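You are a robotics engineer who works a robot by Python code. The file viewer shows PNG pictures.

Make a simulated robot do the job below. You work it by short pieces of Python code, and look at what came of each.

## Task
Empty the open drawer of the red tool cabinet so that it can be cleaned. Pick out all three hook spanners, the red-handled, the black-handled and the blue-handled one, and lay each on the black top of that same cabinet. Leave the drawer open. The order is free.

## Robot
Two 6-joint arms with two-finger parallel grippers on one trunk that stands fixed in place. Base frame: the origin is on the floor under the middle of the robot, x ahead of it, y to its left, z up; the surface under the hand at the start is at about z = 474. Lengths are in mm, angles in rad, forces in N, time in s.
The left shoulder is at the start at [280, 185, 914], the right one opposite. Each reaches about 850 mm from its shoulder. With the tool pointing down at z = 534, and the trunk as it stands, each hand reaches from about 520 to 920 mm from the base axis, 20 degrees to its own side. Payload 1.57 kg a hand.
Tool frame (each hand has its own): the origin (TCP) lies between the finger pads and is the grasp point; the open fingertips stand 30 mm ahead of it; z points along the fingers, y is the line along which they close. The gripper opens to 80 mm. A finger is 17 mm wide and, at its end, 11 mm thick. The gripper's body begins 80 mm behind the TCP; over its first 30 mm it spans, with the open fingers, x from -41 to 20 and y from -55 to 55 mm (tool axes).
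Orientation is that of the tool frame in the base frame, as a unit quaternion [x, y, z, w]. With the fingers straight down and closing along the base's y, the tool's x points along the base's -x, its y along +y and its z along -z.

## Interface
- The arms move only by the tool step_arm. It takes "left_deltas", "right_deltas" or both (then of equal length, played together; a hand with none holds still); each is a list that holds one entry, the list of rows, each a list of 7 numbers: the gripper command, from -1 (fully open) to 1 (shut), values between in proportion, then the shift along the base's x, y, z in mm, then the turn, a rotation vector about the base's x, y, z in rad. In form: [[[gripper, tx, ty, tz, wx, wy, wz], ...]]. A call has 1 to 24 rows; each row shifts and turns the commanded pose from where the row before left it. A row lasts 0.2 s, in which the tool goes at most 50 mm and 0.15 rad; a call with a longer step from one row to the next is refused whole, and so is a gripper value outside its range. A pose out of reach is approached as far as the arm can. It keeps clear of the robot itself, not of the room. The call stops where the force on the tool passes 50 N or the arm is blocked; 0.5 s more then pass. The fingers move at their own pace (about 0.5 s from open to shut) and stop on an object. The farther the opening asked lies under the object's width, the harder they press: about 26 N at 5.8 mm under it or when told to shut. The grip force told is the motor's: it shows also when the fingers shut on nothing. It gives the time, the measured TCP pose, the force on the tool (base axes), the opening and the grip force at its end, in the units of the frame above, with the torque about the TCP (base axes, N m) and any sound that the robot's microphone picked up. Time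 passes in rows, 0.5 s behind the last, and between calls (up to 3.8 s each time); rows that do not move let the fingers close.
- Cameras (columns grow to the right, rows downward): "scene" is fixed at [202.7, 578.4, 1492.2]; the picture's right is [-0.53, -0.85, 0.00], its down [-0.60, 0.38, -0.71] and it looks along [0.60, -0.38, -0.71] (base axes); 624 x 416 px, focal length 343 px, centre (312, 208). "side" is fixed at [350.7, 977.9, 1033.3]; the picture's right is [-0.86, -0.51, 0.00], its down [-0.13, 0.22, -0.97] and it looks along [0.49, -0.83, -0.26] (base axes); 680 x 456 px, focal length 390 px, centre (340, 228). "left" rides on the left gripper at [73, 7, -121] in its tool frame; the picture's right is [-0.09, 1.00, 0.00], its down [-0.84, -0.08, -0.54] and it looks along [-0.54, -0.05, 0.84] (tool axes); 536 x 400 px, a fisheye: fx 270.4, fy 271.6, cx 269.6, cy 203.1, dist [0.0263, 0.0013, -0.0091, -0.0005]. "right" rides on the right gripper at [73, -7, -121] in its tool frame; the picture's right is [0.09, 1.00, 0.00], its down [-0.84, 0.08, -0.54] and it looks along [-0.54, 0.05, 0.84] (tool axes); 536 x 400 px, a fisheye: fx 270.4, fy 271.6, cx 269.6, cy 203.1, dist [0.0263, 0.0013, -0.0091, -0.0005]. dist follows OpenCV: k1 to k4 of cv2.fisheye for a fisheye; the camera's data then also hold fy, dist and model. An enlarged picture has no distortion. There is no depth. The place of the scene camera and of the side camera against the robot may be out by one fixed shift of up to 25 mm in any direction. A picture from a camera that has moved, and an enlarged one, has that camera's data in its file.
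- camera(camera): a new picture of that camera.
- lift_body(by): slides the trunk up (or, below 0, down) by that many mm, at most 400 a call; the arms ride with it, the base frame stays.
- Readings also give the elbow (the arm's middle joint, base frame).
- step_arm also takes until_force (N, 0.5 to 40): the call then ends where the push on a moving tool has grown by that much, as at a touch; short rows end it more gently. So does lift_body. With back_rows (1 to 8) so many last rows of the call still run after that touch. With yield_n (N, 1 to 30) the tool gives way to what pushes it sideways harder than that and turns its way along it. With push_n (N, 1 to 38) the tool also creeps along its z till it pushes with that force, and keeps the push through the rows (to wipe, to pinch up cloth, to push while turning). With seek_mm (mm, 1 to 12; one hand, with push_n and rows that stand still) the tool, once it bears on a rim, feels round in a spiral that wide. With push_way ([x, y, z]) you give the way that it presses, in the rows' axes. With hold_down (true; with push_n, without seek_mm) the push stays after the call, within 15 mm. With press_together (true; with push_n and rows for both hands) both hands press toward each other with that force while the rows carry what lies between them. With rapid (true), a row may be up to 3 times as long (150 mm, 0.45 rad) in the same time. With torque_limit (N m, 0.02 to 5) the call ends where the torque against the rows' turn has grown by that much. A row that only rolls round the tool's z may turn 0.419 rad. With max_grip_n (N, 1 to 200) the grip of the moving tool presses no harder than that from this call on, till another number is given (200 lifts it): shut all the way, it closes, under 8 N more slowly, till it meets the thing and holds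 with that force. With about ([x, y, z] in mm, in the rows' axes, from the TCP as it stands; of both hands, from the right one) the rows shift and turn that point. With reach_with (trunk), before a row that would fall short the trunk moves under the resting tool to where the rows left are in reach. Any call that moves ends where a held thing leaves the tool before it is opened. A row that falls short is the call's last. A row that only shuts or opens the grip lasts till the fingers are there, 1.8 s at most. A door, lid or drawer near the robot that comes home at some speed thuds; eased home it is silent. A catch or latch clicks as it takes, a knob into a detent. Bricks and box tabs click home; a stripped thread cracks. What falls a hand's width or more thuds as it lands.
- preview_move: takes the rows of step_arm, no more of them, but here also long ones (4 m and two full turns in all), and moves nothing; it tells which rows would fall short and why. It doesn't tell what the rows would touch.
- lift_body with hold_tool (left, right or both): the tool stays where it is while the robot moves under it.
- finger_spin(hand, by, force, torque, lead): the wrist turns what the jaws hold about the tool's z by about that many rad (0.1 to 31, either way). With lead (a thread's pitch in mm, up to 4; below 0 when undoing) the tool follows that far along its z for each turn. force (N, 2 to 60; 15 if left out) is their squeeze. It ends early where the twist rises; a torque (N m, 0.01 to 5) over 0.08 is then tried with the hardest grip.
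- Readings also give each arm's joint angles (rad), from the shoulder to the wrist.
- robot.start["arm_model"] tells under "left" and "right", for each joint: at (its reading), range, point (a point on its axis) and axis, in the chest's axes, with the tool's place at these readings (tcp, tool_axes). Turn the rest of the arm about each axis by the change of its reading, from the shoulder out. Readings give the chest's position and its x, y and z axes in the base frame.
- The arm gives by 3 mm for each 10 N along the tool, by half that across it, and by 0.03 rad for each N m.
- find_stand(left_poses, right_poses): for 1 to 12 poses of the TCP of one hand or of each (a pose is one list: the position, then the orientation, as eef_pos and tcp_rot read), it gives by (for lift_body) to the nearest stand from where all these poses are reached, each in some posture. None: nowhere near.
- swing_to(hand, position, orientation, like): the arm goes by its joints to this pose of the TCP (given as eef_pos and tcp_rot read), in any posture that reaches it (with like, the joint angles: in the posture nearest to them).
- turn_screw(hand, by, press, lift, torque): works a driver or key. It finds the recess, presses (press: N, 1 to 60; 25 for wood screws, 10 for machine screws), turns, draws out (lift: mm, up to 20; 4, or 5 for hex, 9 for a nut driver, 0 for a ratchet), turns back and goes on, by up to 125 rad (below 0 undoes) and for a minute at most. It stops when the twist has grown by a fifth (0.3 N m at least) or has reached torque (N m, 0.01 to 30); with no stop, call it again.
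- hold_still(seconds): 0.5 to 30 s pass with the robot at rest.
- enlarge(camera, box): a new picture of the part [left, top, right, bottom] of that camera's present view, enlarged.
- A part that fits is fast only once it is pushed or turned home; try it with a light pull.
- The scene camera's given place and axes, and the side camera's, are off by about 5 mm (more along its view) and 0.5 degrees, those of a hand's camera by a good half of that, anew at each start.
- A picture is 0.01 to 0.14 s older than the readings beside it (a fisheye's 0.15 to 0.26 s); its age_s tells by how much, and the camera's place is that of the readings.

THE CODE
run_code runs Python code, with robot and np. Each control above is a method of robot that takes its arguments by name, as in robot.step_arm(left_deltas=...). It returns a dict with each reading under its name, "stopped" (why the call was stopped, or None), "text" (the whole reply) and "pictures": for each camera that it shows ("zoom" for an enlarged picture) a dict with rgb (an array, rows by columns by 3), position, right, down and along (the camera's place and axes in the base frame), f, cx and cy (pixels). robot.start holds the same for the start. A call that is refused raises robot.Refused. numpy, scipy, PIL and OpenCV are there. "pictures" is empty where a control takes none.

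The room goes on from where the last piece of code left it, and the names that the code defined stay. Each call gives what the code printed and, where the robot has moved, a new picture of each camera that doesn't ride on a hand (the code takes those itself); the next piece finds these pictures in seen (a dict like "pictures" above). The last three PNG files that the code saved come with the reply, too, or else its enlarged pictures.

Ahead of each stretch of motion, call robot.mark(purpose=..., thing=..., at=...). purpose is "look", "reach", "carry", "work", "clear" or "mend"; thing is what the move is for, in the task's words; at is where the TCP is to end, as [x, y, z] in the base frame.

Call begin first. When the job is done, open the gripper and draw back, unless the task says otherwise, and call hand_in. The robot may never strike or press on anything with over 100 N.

Request:
begin()

```text
The code runs in /workdir/runs/start0.
t: 0.0
left_eef_pos: [551.3, 259.9, 1174.8]
left_tcp_rot: [0.0, 1.0, 0.001, 0.0]
left_wrist_force: [0.1, -0.2, 0.0]
left_ft_torque: [-0.06, -0.01, 0.0]
left_opening: 80.1
left_grasp_force: 0.1
left_joint angles: [0.272, -0.014, 0.0, 1.157, 0.0, 1.998, -0.272]
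left_elbow: [310.8, 193.9, 1241.0]
right_eef_pos: [599.6, -108.9, 1137.0]
right_tcp_rot: [0.0, 1.0, 0.0, 0.0]
right_wrist_force: [0.3, 0.1, 0.3]
right_ft_torque: [0.02, 0.0, -0.01]
right_opening: 79.8
right_grasp_force: 0.0
right_joint angles: [-0.236, 0.075, 0.0, 1.197, 0.0, 1.869, 0.236]
right_elbow: [336.9, -172.1, 1237.9]
trunk travel left (down, up): [-509.0, 481.0]
chest position: [280.5, 0.6, 918.2]
chest axes: [[1.0, 0.0, -0.0001], [0.0, 1.0, 0.0], [0.0001, 0.0, 1.0]]
at 0 s; pictures: scene, side
```

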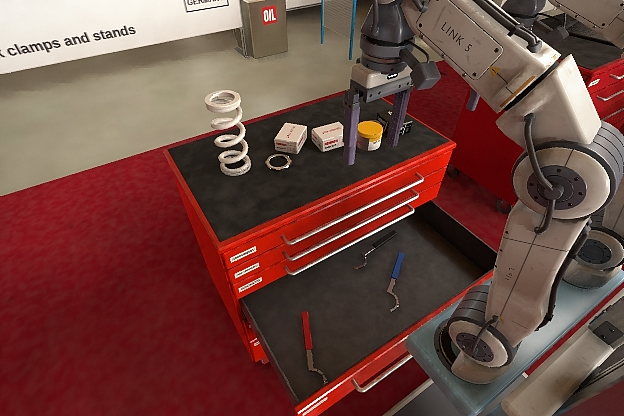

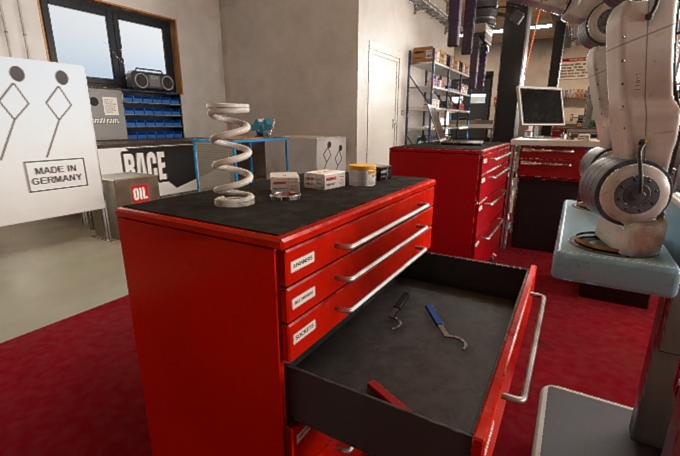

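```python
import json
from PIL import Image
print(robot.start.keys())
print(robot.start['text'])
for k,v in robot.start['arm_model'].items(): print(k, v)
for k,p in robot.start['pictures'].items():
    print(k,{a:b for a,b in p.items() if a!='rgb'})
L=robot.camera(camera='left'); R=robot.camera(camera='right')
for n,r in (('left',L),('right',R)):
    p=r['pictures'][n]
    print({a:b for a,b in p.items() if a!='rgb'})
    Image.fromarray(p['rgb']).resize((1072,800),Image.LANCZOS).save(n+'.png')
```

```text
dict_keys(['stopped', 'text', 't', 'left_eef_pos', 'left_tcp_rot', 'left_wrist_force', 'left_ft_torque', 'left_opening', 'left_grasp_force', 'left_joint angles', 'left_elbow', 'right_eef_pos', 'right_tcp_rot', 'right_wrist_force', 'right_ft_torque', 'right_opening', 'right_grasp_force', 'right_joint angles', 'right_elbow', 'trunk travel left (down, up)', 'chest position', 'chest axes', 'pictures', 'arm_model'])
t: 0.0
left_eef_pos: [551.3, 259.9, 1174.8]
left_tcp_rot: [0.0, 1.0, 0.001, 0.0]
left_wrist_force: [0.1, -0.2, 0.0]
left_ft_torque: [-0.06, -0.01, 0.0]
left_opening: 80.1
left_grasp_force: 0.1
left_joint angles: [0.272, -0.014, 0.0, 1.157, 0.0, 1.998, -0.272]
left_elbow: [310.8, 193.9, 1241.0]
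right_eef_pos: [599.6, -108.9, 1137.0]
right_tcp_rot: [0.0, 1.0, 0.0, 0.0]
right_wrist_force: [0.3, 0.1, 0.3]
right_ft_torque: [0.02, 0.0, -0.01]
right_opening: 79.8
right_grasp_force: 0.0
right_joint angles: [-0.236, 0.075, 0.0, 1.197, 0.0, 1.869, 0.236]
right_elbow: [336.9, -172.1, 1237.9]
trunk travel left (down, up): [-509.0, 481.0]
chest position: [280.5, 0.6, 918.2]
chest axes: [[1.0, 0.0, -0.0001], [0.0, 1.0, 0.0], [0.0001, 0.0, 1.0]]
left {'at': [0.2714, -0.01466, 0.0, 1.15715, -0.00017, 1.99893, -0.2714], 'range': [[-1.95477, 1.95477], [-0.31416, 2.70526], [0.0, 0.0], [0.03491, 2.56563], [-2.86234, 2.86234], [-2.00713, 2.00713], [-3.00197, 3.00197]], 'point': [[-0.1, 185.0, -103.9], [-0.1, 185.0, -3.9], [-1.5, 184.6, 94.7], [29.5, 193.2, 325.2], [97.0, 212.0, 396.2], [270.6, 260.3, 478.5], [270.6, 260.3, 408.5]], 'axis': [[-0.0001, 0.0, 1.0], [-0.2681, 0.9634, 0.0], [0.0, 0.0, 0.0], [-0.2681, 0.9634, 0.0], [-0.8764, -0.2439, -0.4153], [-0.2682, 0.9634, 0.0001], [-0.0001, -0.0001, 1.0]], 'slides': [False, False, False, False, False, False, False], 'tcp': [270.6, 260.4, 253.5], 'tool_axes': [[-1.0, -0.0001, -0.0001], [-0.0001, 1.0, 0.0001], [0.0001, 0.0001, -1.0]]}
right {'at': [-0.23527, 0.07522, 0.0, 1.19747, 0.0, 1.8689, 0.23527], 'range': [[-1.95477, 1.95477], [-0.31416, 2.70526], [0.0, 0.0], [0.03491, 2.56563], [-2.86234, 2.86234], [-2.00713, 2.00713], [-3.00197, 3.00197]], 'point': [[-0.1, -185.0, -103.9], [-0.1, -185.0, -3.9], [7.1, -183.3, 94.4], [58.3, -171.0, 321.1], [134.9, -152.7, 382.4], [319.0, -108.5, 440.7], [319.0, -108.5, 370.7]], 'axis': [[0.0001, 0.0, -1.0], [-0.2331, 0.9724, 0.0], [0.0, 0.0, 0.0], [-0.2331, 0.9724, 0.0], [0.9295, 0.2228, 0.2938], [-0.2331, 0.9724, -0.0001], [0.0002, 0.0, -1.0]], 'slides': [False, False, False, False, False, False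, False], 'tcp': [319.1, -108.5, 215.7], 'tool_axes': [[-1.0, -0.0001, -0.0002], [-0.0001, 1.0, 0.0], [0.0002, 0.0, -1.0]]}
scene {'position': array([ 202.7,  578.4, 1492.2]), 'right': array([-0.5328, -0.8462,  0.    ]), 'down': array([-0.5968,  0.3757, -0.709 ]), 'along': array([ 0.6   , -0.3778, -0.7052]), 'f': 342.7, 'cx': 312.0, 'cy': 208.0, 'age_s': 0.041}
right {'position': array([ 525.8, -116.1, 1259.2]), 'right': array([-9.250e-02,  9.957e-01, -5.000e-04]), 'down': array([0.8367, 0.0779, 0.5421]), 'along': array([ 0.5398,  0.0497, -0.8403]), 'f': 270.4, 'cx': 269.6, 'cy': 203.1, 'fy': 271.6, 'dist': array([ 0.0263,  0.0013, -0.0091, -0.0005]), 'model': 'fisheye', 'age_s': 0.238}
left {'position': array([ 477.5,  265.4, 1296. ]), 'right': array([9.200e-02, 9.958e-01, 4.000e-04]), 'down': array([ 0.8364, -0.0775,  0.5426]), 'along': array([ 0.5404, -0.0497, -0.8399]), 'f': 270.4, 'cx': 269.6, 'cy': 203.1, 'fy': 271.6, 'dist': array([ 0.0263,  0.0013, -0.0091, -0.0005]), 'model': 'fisheye', 'age_s': 0.215}
side {'position': array([ 350.7,  977.9, 1033.3]), 'right': array([-0.86  , -0.5104,  0.    ]), 'down': array([-0.1307,  0.2201, -0.9667]), 'along': array([ 0.4934, -0.8313, -0.256 ]), 'f': 390.3, 'cx': 340.0, 'cy': 228.0, 'age_s': 0.041}
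{'position': array([ 477.5,  265.4, 1296. ]), 'right': array([9.200e-02, 9.958e-01, 4.000e-04]), 'down': array([ 0.8364, -0.0775,  0.5426]), 'along': array([ 0.5404, -0.0497, -0.8399]), 'f': 270.4, 'cx': 269.6, 'cy': 203.1, 'fy': 271.6, 'dist': array([ 0.0263,  0.0013, -0.0091, -0.0005]), 'model': 'fisheye', 'age_s': 0.215}
{'position': array([ 525.8, -116.1, 1259.2]), 'right': array([-9.250e-02,  9.957e-01, -5.000e-04]), 'down': array([0.8367, 0.0779, 0.5421]), 'along': array([ 0.5398,  0.0497, -0.8403]), 'f': 270.4, 'cx': 269.6, 'cy': 203.1, 'fy': 271.6, 'dist': array([ 0.0263,  0.0013, -0.0091, -0.0005]), 'model': 'fisheye', 'age_s': 0.238}
at 0 s; pictures: left.png, right.png
```

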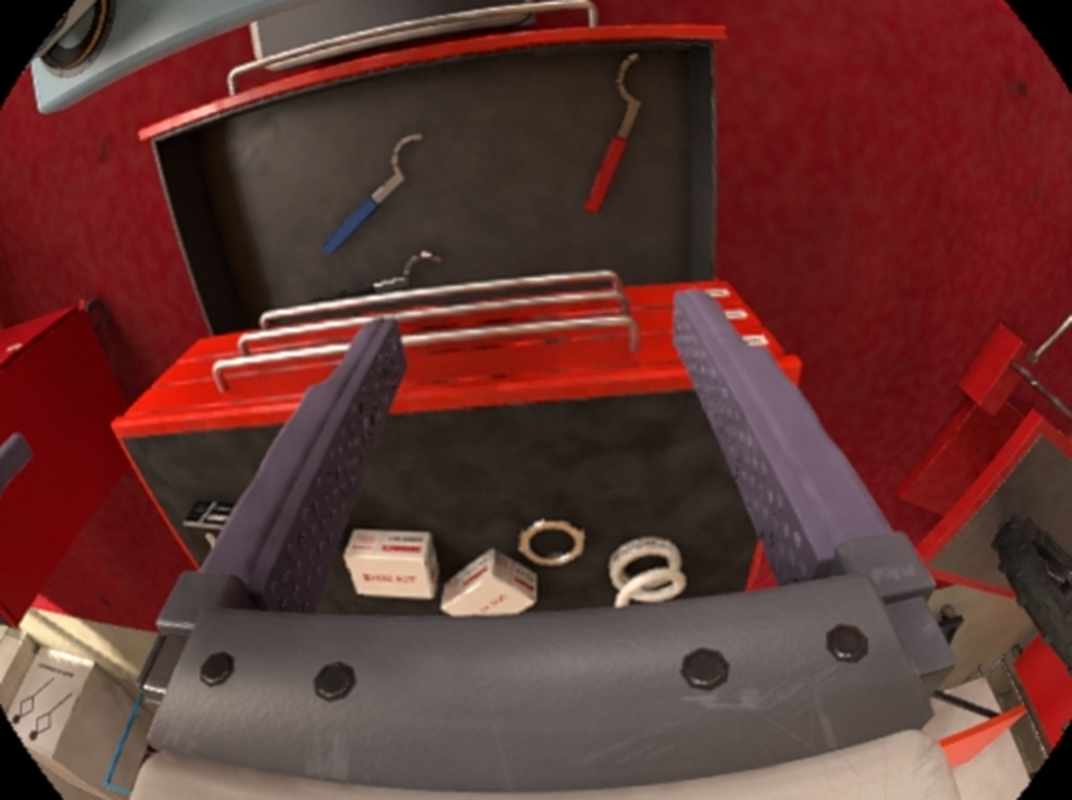

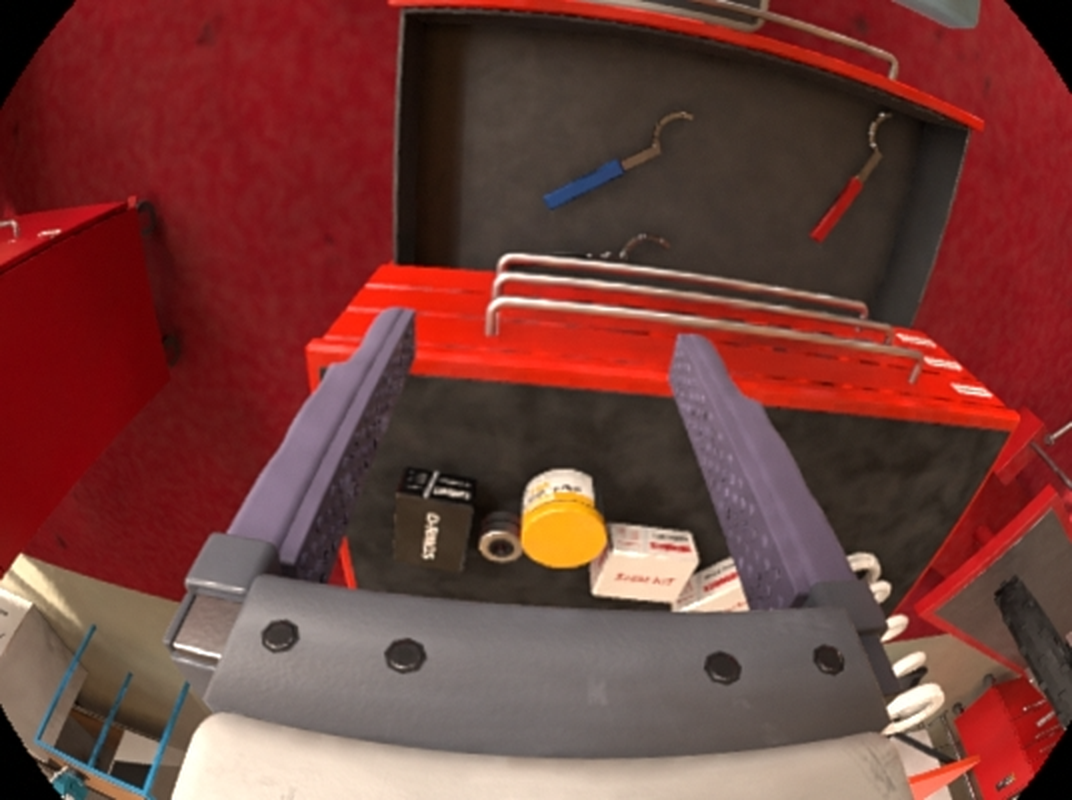

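```python
P0={'left':L['pictures']['left'],'right':R['pictures']['right'],'scene':robot.start['pictures']['scene'],'side':robot.start['pictures']['side']}
def zoom(cam,box,name=None):
    r=robot.enlarge(camera=cam,box=box); p=r['pictures']['zoom']
    print(cam,box,p['rgb'].shape,{a:b for a,b in p.items() if a!='rgb'})
    if name: Image.fromarray(p['rgb']).save(name+'.png')
    return p
Z1=zoom('scene',[230,190,510,416],'z1')
Z2=zoom('side',[270,230,560,456],'z2')
Z3=zoom('scene',[150,70,470,290],'z3')
```

```text
scene [230, 190, 510, 416] (416, 624, 3) {'position': array([ 202.7,  578.4, 1492.2]), 'right': array([-0.5328, -0.8462,  0.    ]), 'down': array([-0.5968,  0.3757, -0.709 ]), 'along': array([ 0.6   , -0.3778, -0.7052]), 'f': 630.8, 'cx': 205.2, 'cy': 33.1, 'age_s': 0.041}
side [270, 230, 560, 456] (456, 680, 3) {'position': array([ 350.7,  977.9, 1033.3]), 'right': array([-0.86  , -0.5104,  0.    ]), 'down': array([-0.1307,  0.2201, -0.9667]), 'along': array([ 0.4934, -0.8313, -0.256 ]), 'f': 787.4, 'cx': 188.7, 'cy': -4.0, 'age_s': 0.041}
scene [150, 70, 470, 290] (416, 624, 3) {'position': array([ 202.7,  578.4, 1492.2]), 'right': array([-0.5328, -0.8462,  0.    ]), 'down': array([-0.5968,  0.3757, -0.709 ]), 'along': array([ 0.6   , -0.3778, -0.7052]), 'f': 648.0, 'cx': 315.8, 'cy': 260.9, 'age_s': 0.041}
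at 0 s; pictures: z1.png, z2.png, z3.png
```

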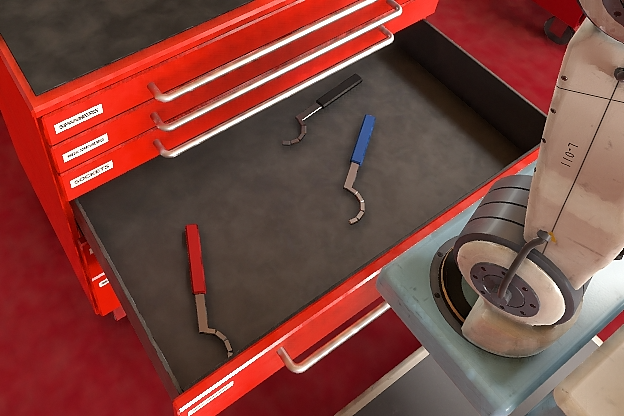

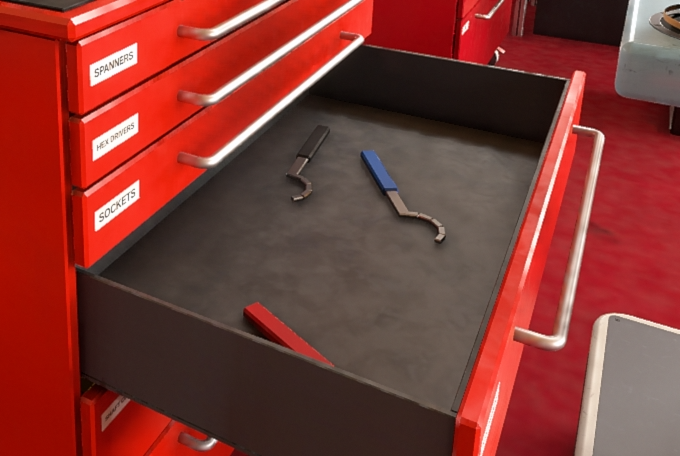

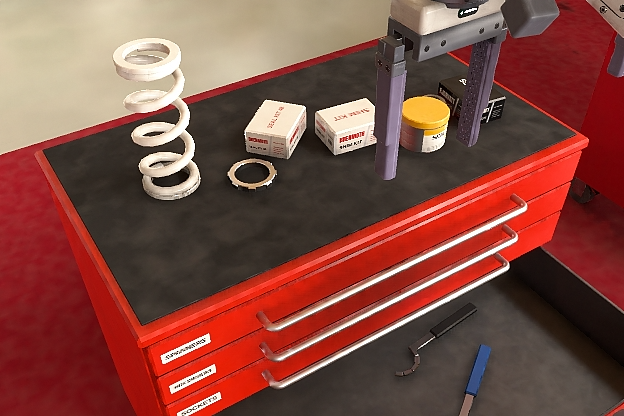

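```python
Z4=zoom('left',[150,15,340,160],'z4')
Z5=zoom('right',[260,30,460,170],'z5')
Z6=zoom('scene',[345,215,435,320],'z6')
```

```text
left [150, 15, 340, 160] (536, 536, 3) {'position': array([ 477.5,  265.4, 1296. ]), 'right': array([9.200e-02, 9.958e-01, 4.000e-04]), 'down': array([ 0.8364, -0.0775,  0.5426]), 'along': array([ 0.5404, -0.0497, -0.8399]), 'f': 609.2, 'cx': 343.8, 'cy': 585.9, 'age_s': 0.215}
right [260, 30, 460, 170] (536, 536, 3) {'position': array([ 525.8, -116.1, 1259.2]), 'right': array([-9.250e-02,  9.957e-01, -5.000e-04]), 'down': array([0.8367, 0.0779, 0.5421]), 'along': array([ 0.5398,  0.0497, -0.8403]), 'f': 514.5, 'cx': 20.8, 'cy': 532.3, 'age_s': 0.238}
scene [345, 215, 435, 320] (416, 624, 3) {'position': array([ 202.7,  578.4, 1492.2]), 'right': array([-0.5328, -0.8462,  0.    ]), 'down': array([-0.5968,  0.3757, -0.709 ]), 'along': array([ 0.6   , -0.3778, -0.7052]), 'f': 1357.8, 'cx': 3.0, 'cy': -27.7, 'age_s': 0.041}
at 0 s; pictures: z4.png, z5.png, z6.png
```

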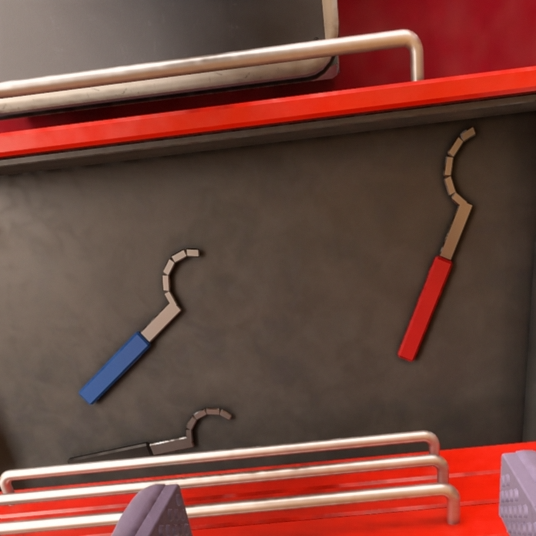

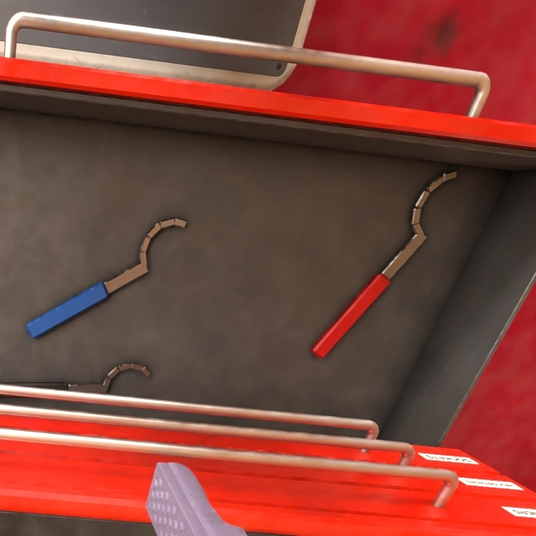

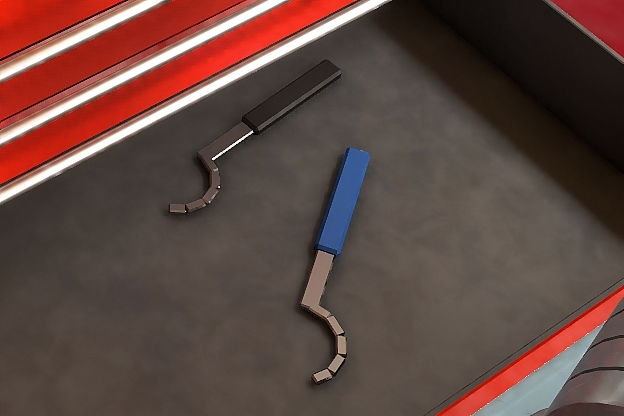

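```python
import cv2
np.set_printoptions(precision=1,suppress=True)
def ray(p,uv):
    u,v=uv
    if p.get('model')=='fisheye':
        K=np.array([[p['f'],0,p['cx']],[0,p['fy'],p['cy']],[0,0,1.]])
        x,y=cv2.fisheye.undistortPoints(np.array([[[u,v]]],float),K,np.array(p['dist']))[0,0]
    else:
        x=(u-p['cx'])/p['f']; y=(v-p['cy'])/p.get('fy',p['f'])
    d=x*p['right']+y*p['down']+p['along']
    return np.array(p['position'],float),d/np.linalg.norm(d)
def proj(p,X):
    d=np.array(X,float)-p['position']; c=np.array([d@p['right'],d@p['down'],d@p['along']])
    if p.get('model')=='fisheye':
        r=np.hypot(c[0],c[1]); th=np.arctan2(r,c[2]); k=p['dist']
        td=th*(1+k[0]*th**2+k[1]*th**4+k[2]*th**6+k[3]*th**8)
        return np.array([p['cx']+p['f']*td*c[0]/r,p['cy']+p['fy']*td*c[1]/r])
    return np.array([p['cx']+p['f']*c[0]/c[2],p['cy']+p['f']*c[1]/c[2]])
def tri(*obs):
    A=np.zeros((3,3));b=np.zeros(3);rs=[ray(p,uv) for p,uv in obs]
    for o,d in rs:
        M=np.eye(3)-np.outer(d,d);A+=M;b+=M@o
    X=np.linalg.solve(A,b)
    return X,np.array([np.linalg.norm(np.cross(X-o,d)) for o,d in rs])
def onz(p,uv,z):
    o,d=ray(p,uv);return o+d*(z-o[2])/d[2]
pts={
'red end':[(Z4,(406,358)),(Z5,(317,354)),(Z1,(191,226)),(Z2,(251,307))],
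'red neck':[(Z4,(444,258)),(Z5,(385,277)),(Z1,(199,292))],
'red elbow':[(Z4,(466,205)),(Z5,(421,235)),(Z1,(203,331))],
'red tip':[(Z4,(474,130)),(Z5,(456,174))],
'blue end':[(Z4,(86,398)),(Z5,(30,331)),(Z6,(358,150)),(Z2,(367,152))],
'blue neck':[(Z4,(144,338)),(Z5,(104,290)),(Z6,(327,249)),(Z2,(391,189))],
'blue tip':[(Z4,(199,253)),(Z5,(186,224)),(Z6,(314,379)),(Z2,(437,240))],
'black tip':[(Z4,(232,417)),(Z5,(150,374)),(Z6,(170,208)),(Z2,(293,198))],
'black neck':[(Z4,(150,449)),(Z6,(249,122)),(Z2,(304,155))],
'black end':[(Z6,(334,66)),(Z2,(324,127))],
}
for k,o in pts.items():
    print(k,*tri(*o), '| first2',tri(*o[:2])[0])
l=P0['left'];r=P0['right'];sc=P0['scene'];sd=P0['side']
pts2={
'top FL':[(l,(801/2,358/2)),(r,(1019/2,411/2)),(Z3,(137,338)),(sd,(280,240))],
'top FR':[(l,(112/2,423/2)),(r,(307/2,343/2)),(Z3,(588,139)),(sd,(436,181))],
'top BL':[(Z3,(36,153)),(sd,(117,209))],
'drawer FL':[(l,(725/2,29/2)),(r,(984/2,124/2)),(Z1,(174,403)),(Z2,(466,419))],
'drawer FR':[(l,(139/2,133/2)),(r,(392/2,2/2)),(Z2,(579,72))],
'h1 L':[(Z4,(452,490)),(Z5,(455,477)),(Z1,(162,98)),(Z2,(210,35))],
'h2 L':[(Z4,(441,461)),(Z5,(410,448)),(Z1,(165,127)),(Z2,(208,101))],
'h3 L':[(Z4,(433,437)),(Z5,(375,425)),(Z1,(168,154)),(Z2,(207,163))],
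'h1 R':[(l,(218/2,368/2)),(r,(494/2,302/2)),(Z3,(524,208))],
'h3 R':[(l,(264/2,317/2)),(r,(503/2,259/2)),(Z3,(507,267)),(Z2,(360,39))],
'ring':[(l,(552/2,542/2)),(Z3,(252,173))],
}
for k,o in pts2.items():
    print(k,*tri(*o), '| first2',tri(*o[:2])[0])
```

```text
red end [663.5 322.2 502.4] [7.4 6.8 5.4 1.8] | first2 [666.8 328.5 489.8]
red neck [558.1 369.2 509.6] [8.6 7.8 3.1] | first2 [559.4 376.4 494.1]
red elbow [507.8 394.3 505.2] [7.5 7.8 3.6] | first2 [508.7 401.5 491.5]
red tip [442.6 407.9 496.4] [7.4 7.4] | first2 [442.6 407.9 496.4]
blue end [672.7 -90.6 507. ] [6.6 3.7 8.1 2.8] | first2 [674.7 -89.6 496.3]
blue neck [609.3   3.  506.5] [7.5 6.3 7.1 2.1] | first2 [611.6   4.9 493.7]
blue tip [525.2  91.5 503.5] [6.  6.5 7.  2.7] | first2 [526.1  94.4 497.3]
black tip [715.   90.3 504.9] [7.6 4.7 7.7 2.2] | first2 [719.2  93.8 490.2]
black neck [745.6 -25.  511.4] [6.5 8.6 3.3] | first2 [722.5  -1.2 563.6]
black end [ 768.2 -158.3  496.8] [0.5 0.5] | first2 [ 768.2 -158.3  496.8]
top FL [743.  501.5 849.5] [11.1  5.7  8.3  4.1] | first2 [747.3 516.7 830.4]
top FR [ 739.8 -302.9  854.1] [6.  1.2 9.3 3. ] | first2 [ 743.9 -306.   844.2]
top BL [1218.1  496.4  850.6] [0.2 0.2] | first2 [1218.1  496.4  850.6]
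drawer FL [415.2 492.4 615.8] [10.1  5.9  5.5  3.2] | first2 [412.4 496.9 610.7]
drawer FR [ 417.3 -290.7  616.3] [7.6 9.1 1.6] | first2 [ 418.3 -290.1  617.3]
h1 L [710.2 334.1 800.9] [7.7 5.1 5.5 2.7] | first2 [715.1 342.2 789.8]
h2 L [710.7 333.6 731.3] [8.1 4.1 6.6 2.3] | first2 [714.8 341.8 718.7]
h3 L [710.1 333.8 663.2] [8.3 4.2 7.3 2.4] | first2 [714.3 342.4 649.2]
h1 R [ 710.3 -139.3  802.2] [6.2 1.6 5.3] | first2 [ 715.  -140.8  790.8]
h3 R [ 710.2 -140.4  663.3] [6.4 4.1 5.8 1.1] | first2 [ 713.6 -140.9  653. ]
ring [917.1 239.9 893.6] [4.2 4.2] | first2 [917.1 239.9 893.6]
at 0 s; pictures: none, as the robot has not moved
```

```python
from scipy.optimize import least_squares
from scipy.spatial.transform import Rotation as Rot
def camname(p):
    return min(P0,key=lambda k:np.linalg.norm(P0[k]['position']-p['position']))
allp={**pts,**pts2}; allp.pop('ring')
names=list(allp); cams=['left','right','scene','side']
def corr(p,c):
    q=dict(p);Rm=Rot.from_rotvec(c[3:6]).as_matrix()
    q['position']=p['position']+c[:3]
    for a in ('right','down','along'): q[a]=Rm@p[a]
    return q
def unpack(x):
    C={k:x[6*i:6*i+6].copy() for i,k in enumerate(cams)}
    s=x[24:27]
    for k in ('scene','side'): C[k][:3]+=s
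    return C,x[27:].reshape(-1,3)
def res(x):
    C,X=unpack(x);out=[]
    for n,Xi in zip(names,X):
        for p,uv in allp[n]:
            out+=list((proj(corr(p,C[camname(p)]),Xi)-np.array(uv))/1.5)
    for i,k in enumerate(cams):
        sp,sr=(3,0.005) if i<2 else (5,0.009)
        out+=list(x[6*i:6*i+3]/sp)+list(x[6*i+3:6*i+6]/sr)
    out+=list(x[24:27]/13)
    return np.array(out)
x0=np.concatenate([np.zeros(27)]+[tri(*allp[n])[0] for n in names])
s=least_squares(res,x0,loss='soft_l1',x_scale='jac')
C,X=unpack(s.x)
for k in cams: print(k,C[k][:3],np.degrees(C[k][3:]).round(2))
M=dict(zip(names,X))
for n in names: print(n,M[n],[ (proj(corr(p,C[camname(p)]),M[n])-np.array(uv)).round(0).tolist() for p,uv in allp[n]])
```

```text
left [ 1.3 -0.1 -1.4] [ 0.1 -0.3 -0.2]
right [-1.2 -0.3  1.8] [-0.1  0.3  0.3]
scene [-3.6 10.1 -7.3] [ 0.1 -0.   0.1]
side [-0.4  9.9 -3.2] [0.1 0.2 0.1]
red end [664.5 328.4 491.2] [[-0.0, -1.0], [0.0, -0.0], [-0.0, -1.0], [-0.0, 0.0]]
red neck [558.1 377.1 493.2] [[0.0, 1.0], [-0.0, -1.0], [0.0, 0.0]]
red elbow [507.1 402.5 489.3] [[0.0, -0.0], [-0.0, -0.0], [-0.0, -1.0]]
red tip [441.  408.9 494.1] [[0.0, 1.0], [-0.0, -1.0]]
blue end [674.9 -89.6 494. ] [[-0.0, 0.0], [0.0, 1.0], [0.0, 1.0], [0.0, -0.0]]
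blue neck [610.3   5.3 493.6] [[-0.0, 0.0], [1.0, -1.0], [0.0, -0.0], [-0.0, 1.0]]
blue tip [524.9  94.9 491.2] [[1.0, -0.0], [-1.0, -0.0], [-0.0, -1.0], [0.0, 0.0]]
black tip [717.   93.7 492.3] [[-1.0, -1.0], [0.0, 0.0], [-1.0, -0.0], [0.0, 0.0]]
black neck [750.8 -23.7 497.9] [[0.0, 1.0], [0.0, 1.0], [-0.0, -0.0]]
black end [ 764.1 -140.2  493.9] [[-0.0, -0.0], [0.0, 0.0]]
top FL [747.  510.3 843.9] [[0.0, 3.0], [1.0, 3.0], [1.0, 1.0], [1.0, 1.0]]
top FR [ 744.4 -306.   844. ] [[-0.0, 0.0], [0.0, 1.0], [1.0, 1.0], [-0.0, -0.0]]
top BL [1212.3  510.5  845.3] [[0.0, 0.0], [-0.0, -0.0]]
drawer FL [415.3 500.3 605.6] [[1.0, 2.0], [-1.0, 1.0], [1.0, 1.0], [0.0, -0.0]]
drawer FR [ 416.5 -295.   606.7] [[1.0, 1.0], [-0.0, -2.0], [-0.0, -0.0]]
h1 L [711.9 341.  792.6] [[-0.0, -1.0], [-0.0, -1.0], [0.0, -0.0], [-1.0, -1.0]]
h2 L [712.2 340.6 722.2] [[-0.0, -1.0], [-0.0, 0.0], [-0.0, 0.0], [-0.0, -0.0]]
h3 L [711.8 341.  653.5] [[-1.0, -1.0], [-0.0, 1.0], [-1.0, 0.0], [0.0, -0.0]]
h1 R [ 715.2 -141.1  787. ] [[0.0, -1.0], [-0.0, 0.0], [0.0, -0.0]]
h3 R [ 713.1 -139.6  652.1] [[0.0, 0.0], [1.0, -0.0], [0.0, -1.0], [0.0, 1.0]]
at 0 s; pictures: none, as the robot has not moved
```

```python
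Z7=zoom('scene',[300,0,480,180],'z7')
Z8=zoom('side',[400,0,620,130],'z8')
def ortho(p,z,xr,yr,s=1.0):
    xs=np.arange(xr[1],xr[0],-1/s); ys=np.arange(yr[1],yr[0],-1/s)
    Xg,Yg=np.meshgrid(xs,ys,indexing='ij')
    d=np.stack([Xg,Yg,np.full_like(Xg,z)],-1)-p['position']
    a,b,c=d@p['right'],d@p['down'],d@p['along']
    if p.get('model')=='fisheye':
        r=np.hypot(a,b);th=np.arctan2(r,c);k=p['dist'];td=th*(1+k[0]*th**2+k[1]*th**4+k[2]*th**6+k[3]*th**8)
        u=p['cx']+p['f']*td*a/r;v=p['cy']+p['fy']*td*b/r
    else:
        u=p['cx']+p['f']*a/c;v=p['cy']+p['f']*b/c
    return cv2.remap(np.ascontiguousarray(p['rgb']),u.astype('f'),v.astype('f'),cv2.INTER_CUBIC)
def grid(im,xr,yr,s,step=50):
    o=im.copy()
    for x in range(int(np.ceil(xr[0]/step))*step,int(xr[1]),step):
        v=int(round((xr[1]-x)*s));cv2.line(o,(0,v),(o.shape[1],v),(0,255,0),1)
    for y in range(int(np.ceil(yr[0]/step))*step,int(yr[1]),step):
        u=int(round((yr[1]-y)*s));cv2.line(o,(u,0),(u,o.shape[0]),(0,255,0),1)
    o=cv2.addWeighted(o,0.3,im,0.7,0)
    for x in range(int(np.ceil(xr[0]/step))*step,int(xr[1]),step):
        cv2.putText(o,str(x),(2,int((xr[1]-x)*s)-2),0,0.4,(255,255,0),1)
    for y in range(int(np.ceil(yr[0]/step))*step,int(yr[1]),step):
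        cv2.putText(o,str(y),(int((yr[1]-y)*s)+2,12),0,0.4,(255,255,0),1)
    return o
def cc(p): return corr(p,C[camname(p)])
xr,yr=(700,1250),(-350,550)
Image.fromarray(grid(ortho(cc(Z3),848,xr,yr,1.3),xr,yr,1.3)).save('top.png')
```

```text
scene [300, 0, 480, 180] (416, 624, 3) {'position': array([ 202.7,  578.4, 1492.2]), 'right': array([-0.5, -0.8,  0. ]), 'down': array([-0.6,  0.4, -0.7]), 'along': array([ 0.6, -0.4, -0.7]), 'f': 792.0, 'cx': 131.7, 'cy': 480.7, 'age_s': 0.041}
side [400, 0, 620, 130] (456, 680, 3) {'position': array([ 350.7,  977.9, 1033.3]), 'right': array([-0.9, -0.5,  0. ]), 'down': array([-0.1,  0.2, -1. ]), 'along': array([ 0.5, -0.8, -0.3]), 'f': 1206.3, 'cx': -185.5, 'cy': 704.7, 'age_s': 0.041}
at 0 s; pictures: z7.png, z8.png, top.png
```

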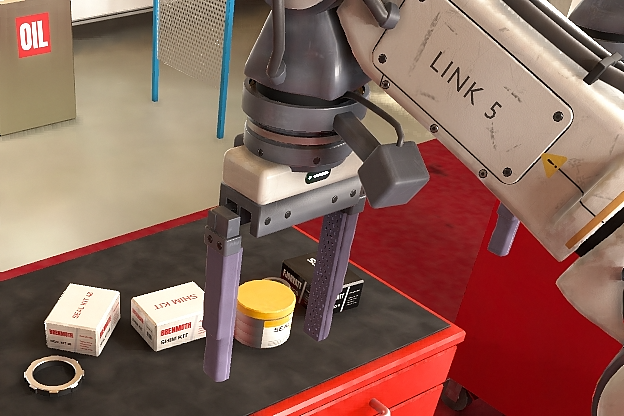

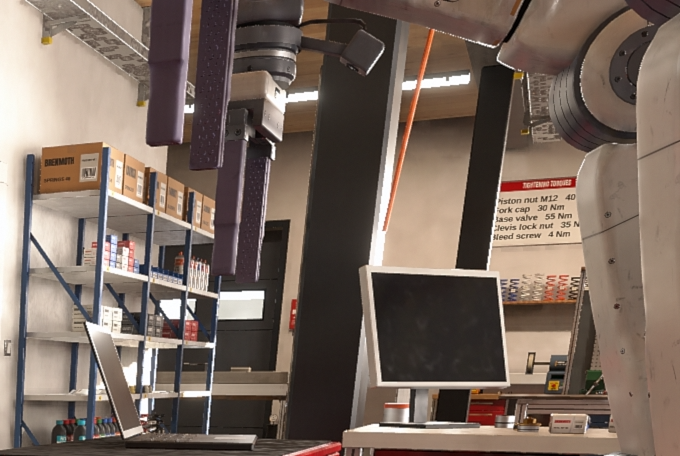

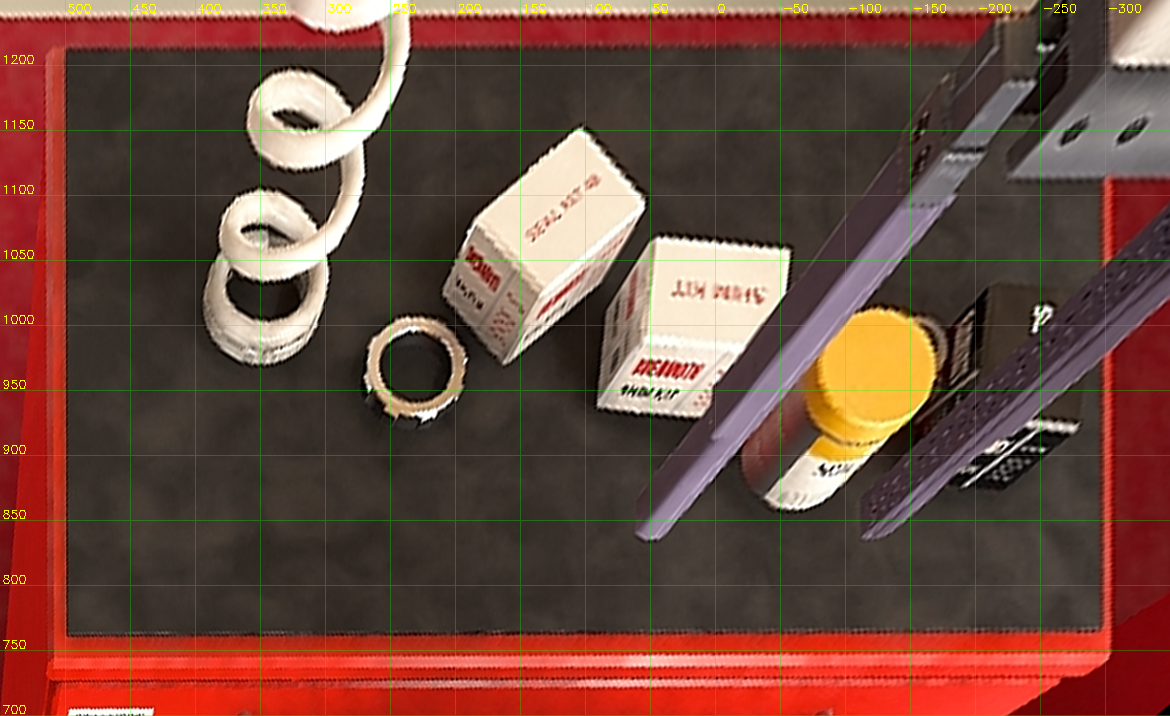

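```python
xr,yr=(380,820),(-320,520)
Image.fromarray(grid(ortho(cc(Z1),492,xr,yr,1.5),xr,yr,1.5)).save('dr.png')
xr,yr=(640,820),(-180,140)
a=grid(ortho(cc(Z6),492,xr,yr,3),xr,yr,3,20); b=grid(ortho(cc(Z2),492,xr,yr,3),xr,yr,3,20)
Image.fromarray(np.clip(np.vstack([a,b])*1.6,0,255).astype('uint8')).save('dr2.png')
AM=robot.start['arm_model']
def fk(hand,q,chest):
    m=AM[hand];T=np.eye(4);pts=[]
    for i in range(7):
        p=np.array(m['point'][i]);a=np.array(m['axis'][i])
        pts.append(T[:3,:3]@p+T[:3,3])
        if np.linalg.norm(a)<.5: continue
        Rm=Rot.from_rotvec(a/np.linalg.norm(a)*(q[i]-m['at'][i])).as_matrix()
        S=np.eye(4);S[:3,:3]=Rm;S[:3,3]=p-Rm@p;T=T@S
    return T[:3,:3]@np.array(m['tcp'])+T[:3,3]+chest, T[:3,:3]@np.array(m['tool_axes']).T, np.array(pts)+chest
idx=[0,1,3,4,5,6]
def ik(hand,p,Rm,q0,chest):
    rg=np.array(AM[hand]['range'])[idx]
    def f(x):
        q=np.zeros(7);q[idx]=x;a,b,_=fk(hand,q,chest)
        return np.r_[a-p,200*Rot.from_matrix(b@Rm.T).as_rotvec()]
    s=least_squares(f,np.clip(np.array(q0)[idx],rg[:,0]+1e-4,rg[:,1]-1e-4),bounds=(rg[:,0],rg[:,1]))
    q=np.zeros(7);q[idx]=s.x;return q,np.linalg.norm(s.fun)
R0=np.diag([-1.,1,-1])
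def Rz(d): return Rot.from_euler('z',d,degrees=True).as_matrix()
def Ry(d): return Rot.from_euler('y',d,degrees=True).as_matrix()
def Rx(d): return Rot.from_euler('x',d,degrees=True).as_matrix()
def ori(yaw,pitch=0,roll=0): # pitch>0: fingers point ahead
    return Rz(yaw)@Rx(roll)@Ry(-pitch)@R0
chest=np.array(robot.start['chest position'])
np.set_printoptions(precision=2,suppress=True)
for h,p,Rm in [('left',(576,369,511),ori(-24.6)),('right',(621,-11,511),ori(-55.6,15)),('left',(621,-11,511),ori(-55.6,15)),('left',(830,370,880),ori(-60)),('left',(830,150,880),ori(-70,15)),('right',(830,110,880),ori(-70,15)),('right',(810,-150,880),ori(-90,0)),('right',(735,-30,503),ori(-40,45)),('left',(735,-30,503),ori(-40,45)),('right',(735,-60,503),ori(50,45))]:
    q,e=ik(h,np.array(p),Rm,robot.start[h+'_joint angles'],chest);print(h,p,q,round(e,1),fk(h,q,chest)[2][[3,5]].round().tolist())
```

```text
left (576, 369, 511) [ 0.56  1.11  0.    2.02 -0.    0.01 -0.98] 0.0 [[544.0, 349.0, 1027.0], [576.0, 369.0, 736.0]]
right (621, -11, 511) [-0.62  1.15  0.    1.89 -1.19  0.28  2.78] 0.0 [[536.0, -0.0, 1015.0], [588.0, 37.0, 728.0]]
left (621, -11, 511) [-0.44  1.13  0.    2.    2.47  0.25 -3.  ] 7.2 [[564.0, 53.0, 1021.0], [597.0, 37.0, 730.0]]
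left (830, 370, 880) [ 0.32  0.95  0.    0.65 -0.    1.54 -1.37] 0.0 [[553.0, 277.0, 1077.0], [830.0, 370.0, 1105.0]]
left (830, 150, 880) [ 0.04  0.7   0.    1.14  0.26  1.23 -1.34] 0.0 [[520.0, 194.0, 1142.0], [810.0, 205.0, 1097.0]]
right (830, 110, 880) [-0.59  1.17  0.    0.23 -0.26  1.7   1.76] 24.6 [[544.0, -9.0, 1009.0], [779.0, 146.0, 1092.0]]
right (810, -150, 880) [-0.06  0.7   0.    1.12  0.    1.32  1.64] 0.0 [[519.0, -169.0, 1142.0], [810.0, -150.0, 1105.0]]
right (735, -30, 503) [-0.66  1.38  0.    1.57 -1.59  0.76  2.87] 0.0 [[541.0, 17.0, 941.0], [613.0, 72.0, 662.0]]
left (735, -30, 503) [-0.33  1.34  0.    1.84 -0.36 -0.82 -0.02] 0.0 [[591.0, 80.0, 955.0], [613.0, 72.0, 662.0]]
right (735, -60, 503) [ 0.01  1.34  0.    1.78  2.14  0.75 -3.  ] 16.6 [[608.0, -188.0, 956.0], [652.0, -188.0, 666.0]]
at 0 s; pictures: dr.png, dr2.png
```

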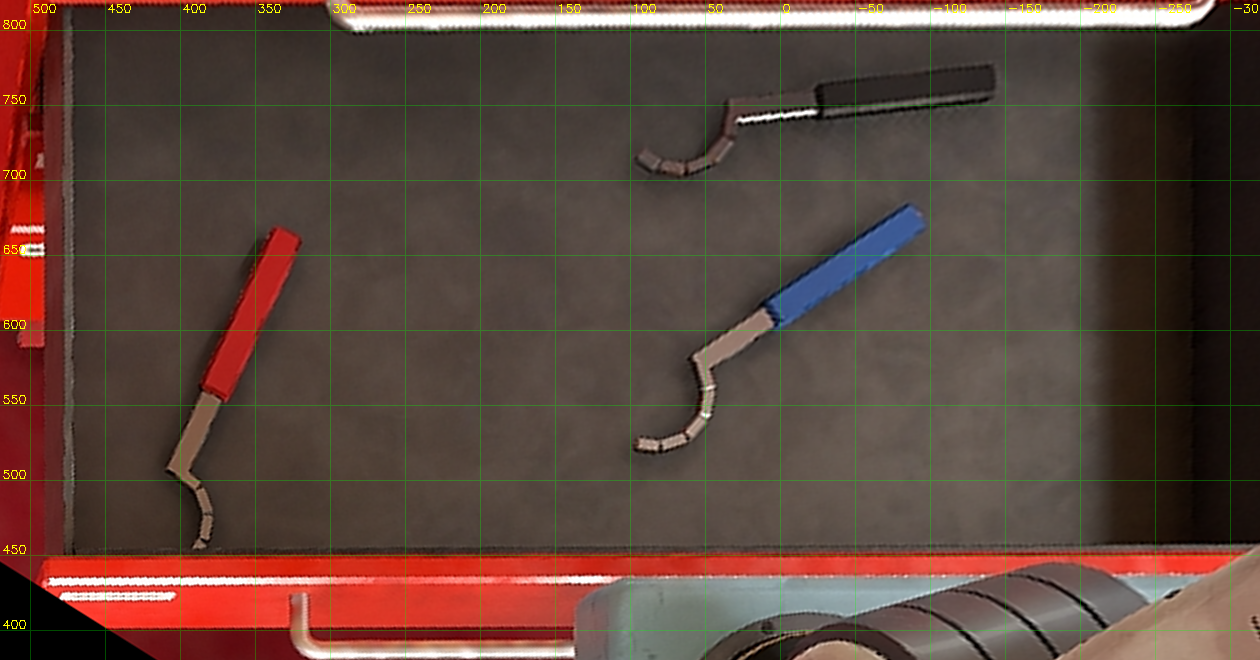

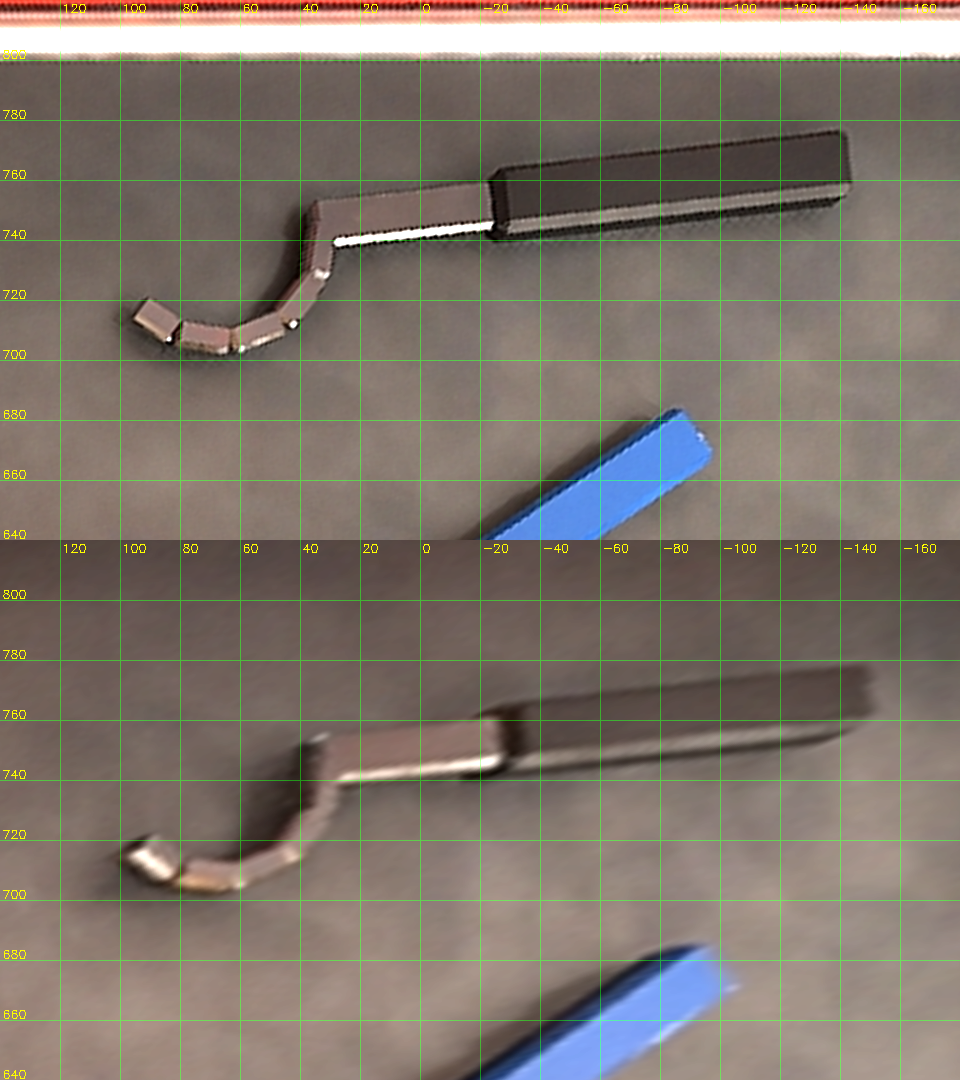

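```python
from scipy.interpolate import PchipInterpolator
S=dict(robot.start)
def pose(h): return np.array(S[h+'_eef_pos'],float),Rot.from_quat(S[h+'_tcp_rot']).as_matrix()
def gcmd(o): return float(np.clip(1-o/40,-1,1))
G={'left':-1.,'right':-1.}
def rows_from(fun,vmax=42,wmax=0.12,nmin=2,ease=True):
    u=np.linspace(0,1,301);PP=[fun(t) for t in u]
    c=np.r_[0,np.cumsum([max(np.linalg.norm(b[0]-a[0])/vmax,Rot.from_matrix(b[1]@a[1].T).magnitude()/wmax,1e-6) for a,b in zip(PP[:-1],PP[1:])])]
    n=nmin
    while True:
        w=np.ones(n)
        if ease and n>2:
            w[0]=w[-1]=0.4
            if n>5: w[1]=w[-2]=0.8
        if w.sum()>=c[-1]: break
        n+=1
    us=np.interp(np.r_[0,np.cumsum(w)]/w.sum()*c[-1],c,u);Q=[fun(t) for t in us]
    return [[float(np.clip(b[2],-1,1)),*map(float,b[0]-a[0]),*map(float,Rot.from_matrix(b[1]@a[1].T).as_rotvec())] for a,b in zip(Q[:-1],Q[1:])],Q
def plan(h,wps,**k):
    p0,Ra=pose(h);W=[(p0,Ra,G[h])]+[(np.array(p,float),Rm,g) for p,Rm,g in wps]
    t=np.r_[0,np.cumsum([max(np.linalg.norm(b[0]-a[0]),300*Rot.from_matrix(b[1]@a[1].T).magnitude(),1)**.8 for a,b in zip(W[:-1],W[1:])])];t/=t[-1]
    I=PchipInterpolator(t,np.array([np.r_[w[0],Rot.from_matrix(w[1]@Ra.T).as_rotvec(),w[2]] for w in W]))
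    def fun(u):
        v=I(u);return v[:3],Rot.from_rotvec(v[3:6]).as_matrix()@Ra,v[6]
    return rows_from(fun,**k)
def show(h):
    print('t',S['t'],'stopped',S['stopped'],{k[len(h)+1:]:S[k] for k in S if k.startswith(h+'_')},S.get('chest position'))
    for ln in S['text'].split('\n'):
        if not ln.startswith(('left_','right_','t:','chest','trunk')): print('  ',ln)
def go(h,rows,**k):
    global S
    for i in range(0,len(rows),24):
        r=robot.step_arm(**{h+'_deltas':[rows[i:i+24]]},**k);S.update(r);G[h]=rows[i:i+24][-1][0]
        if r['stopped']: break
    show(h)
def prev(h,rows): print(len(rows),robot.preview_move(**{h+'_deltas':[rows[:24]]})['text'])
def handpic(h,name='h.png'):
    p=robot.camera(camera=h)['pictures'][h];Image.fromarray(p['rgb']).resize((1072,800),Image.LANCZOS).save(name);return p
rows,Q=plan('left',[((572,360,760),ori(-24.6),gcmd(50)),((576,369,575),ori(-24.6),gcmd(50))])
prev('left',rows)
prev('left',rows+[[gcmd(50),0,0,-32,0,0,0]]*2)
robot.mark(purpose='reach',thing='red-handled hook spanner',at=[576,369,511])
go('left',rows)
H1=handpic('left')
```

```text
17 every row is in reach
19 every row is in reach
t 4.3 stopped None {'eef_pos': [574.5, 370.6, 574.2], 'tcp_rot': [0.212, 0.977, -0.002, 0.0], 'wrist_force': [0.7, -0.5, -1.2], 'ft_torque': [-0.01, 0.01, 0.0], 'opening': 49.4, 'grasp_force': 0.2, 'joint angles': [0.562, 0.93, 0.0, 2.112, 0.035, 0.103, -1.023], 'elbow': [519.4, 336.4, 1082.8]} [280.5, 0.6, 918.2]
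   left joints allow a turn about the tool's z of: [2.094, -4.014]
at 4 s; pictures: scene, side, h.png
```

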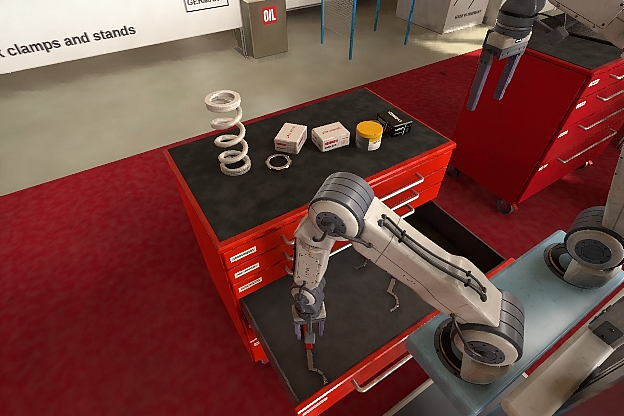

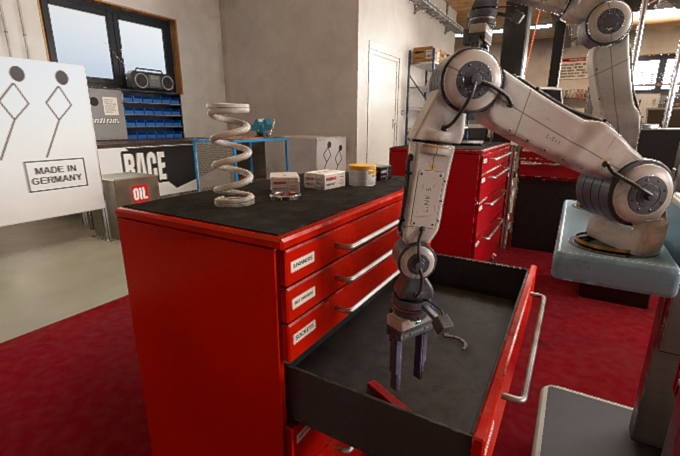

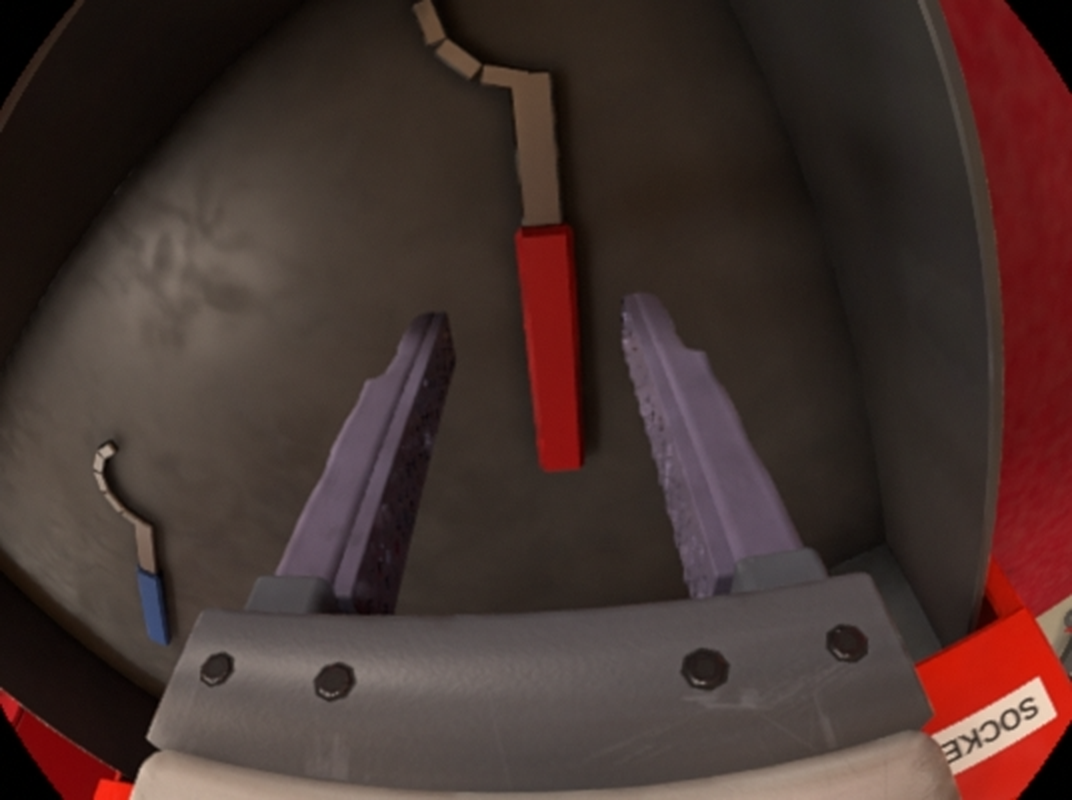

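```python
def h2(uv): return ((uv[0]+.5)/2-.5,(uv[1]+.5)/2-.5)
def hc(p,h):
    # carry the start correction along with the hand
    A0=np.array([P0[h][a] for a in ('right','down','along')]).T;A=np.array([p[a] for a in ('right','down','along')]).T
    D=A@A0.T;return corr(p,np.r_[D@C[h][:3],D@C[h][3:]])
p,Rm=pose('left')
for nm,cam in (('raw',H1),('corr',hc(H1,'left'))):
    print(nm,'neck',onz(cam,h2((545,234)),493),'end',onz(cam,h2((561,469)),493),'w',np.linalg.norm(onz(cam,h2((518,280)),491)-onz(cam,h2((577,278)),491)))
    print(' tips',[2*proj(cam,p+Rm@np.array([8.5,s*24.7,30])) for s in (-1,1)])
    print(' blue',tri((cam,h2((159,642))),(cc(Z4),(86,398)),(cc(Z5),(30,331))),tri((cam,h2((148,574))),(cc(Z4),(144,338)),(cc(Z5),(104,290))))
    print(' back corner',onz(cam,h2((886,543)),480))
Z9=zoom('side',[330,200,500,420],'z9')
im=Z9['rgb'].copy()
for X_ in [p+Rm@np.array([0,s*30,30]) for s in (-1,1)]+[p-Rm[:,2]*225]:
    cv2.circle(im,tuple(int(round(a)) for a in proj(cc(Z9),X_)),2,(0,255,0),-1)
Image.fromarray(im).resize((1360,912),Image.LANCZOS).save('z9.png')
Z10=zoom('scene',[260,230,370,390])
im=Z10['rgb'].copy()
for X_ in [p+Rm@np.array([0,s*30,30]) for s in (-1,1)]+[p-Rm[:,2]*225]:
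    cv2.circle(im,tuple(int(round(a)) for a in proj(cc(Z10),X_)),2,(0,255,0),-1)
Image.fromarray(im).resize((1248,832),Image.LANCZOS).save('z10.png')
```

```text
raw neck [558.85 379.88 493.  ] end [661.81 330.61 493.  ] w 23.483664386230974
 tips [array([460.92, 316.15]), array([622.81, 302.44])]
 blue (array([675.43, -90.02, 490.79]), array([1.15, 0.93, 1.25])) (array([611.17,   5.01, 489.8 ]), array([0.29, 0.85, 0.6 ]))
 back corner [847.52 487.29 480.  ]
corr neck [560.57 379.13 493.  ] end [663.15 329.65 493.  ] w 23.3580927037358
 tips [array([459.75, 312.02]), array([623.46, 297.54])]
 blue (array([675.46, -90.  , 490.88]), array([1.25, 0.91, 1.29])) (array([611.38,   5.04, 489.61]), array([0.63, 1.04, 0.47]))
 back corner [850.13 485.55 480.  ]
side [330, 200, 500, 420] (456, 680, 3) {'position': array([ 350.7,  977.9, 1033.3]), 'right': array([-0.86, -0.51,  0.  ]), 'down': array([-0.13,  0.22, -0.97]), 'along': array([ 0.49, -0.83, -0.26]), 'f': 808.9, 'cx': 184.5, 'cy': 58.0, 'age_s': 0.052}
scene [260, 230, 370, 390] (416, 624, 3) {'position': array([ 202.7,  578.4, 1492.2]), 'right': array([-0.53, -0.85,  0.  ]), 'down': array([-0.6 ,  0.38, -0.71]), 'along': array([ 0.6 , -0.38, -0.71]), 'f': 891.1, 'cx': 304.2, 'cy': -57.2, 'age_s': 0.053}
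at 4 s; pictures: z9.png, z10.png
```

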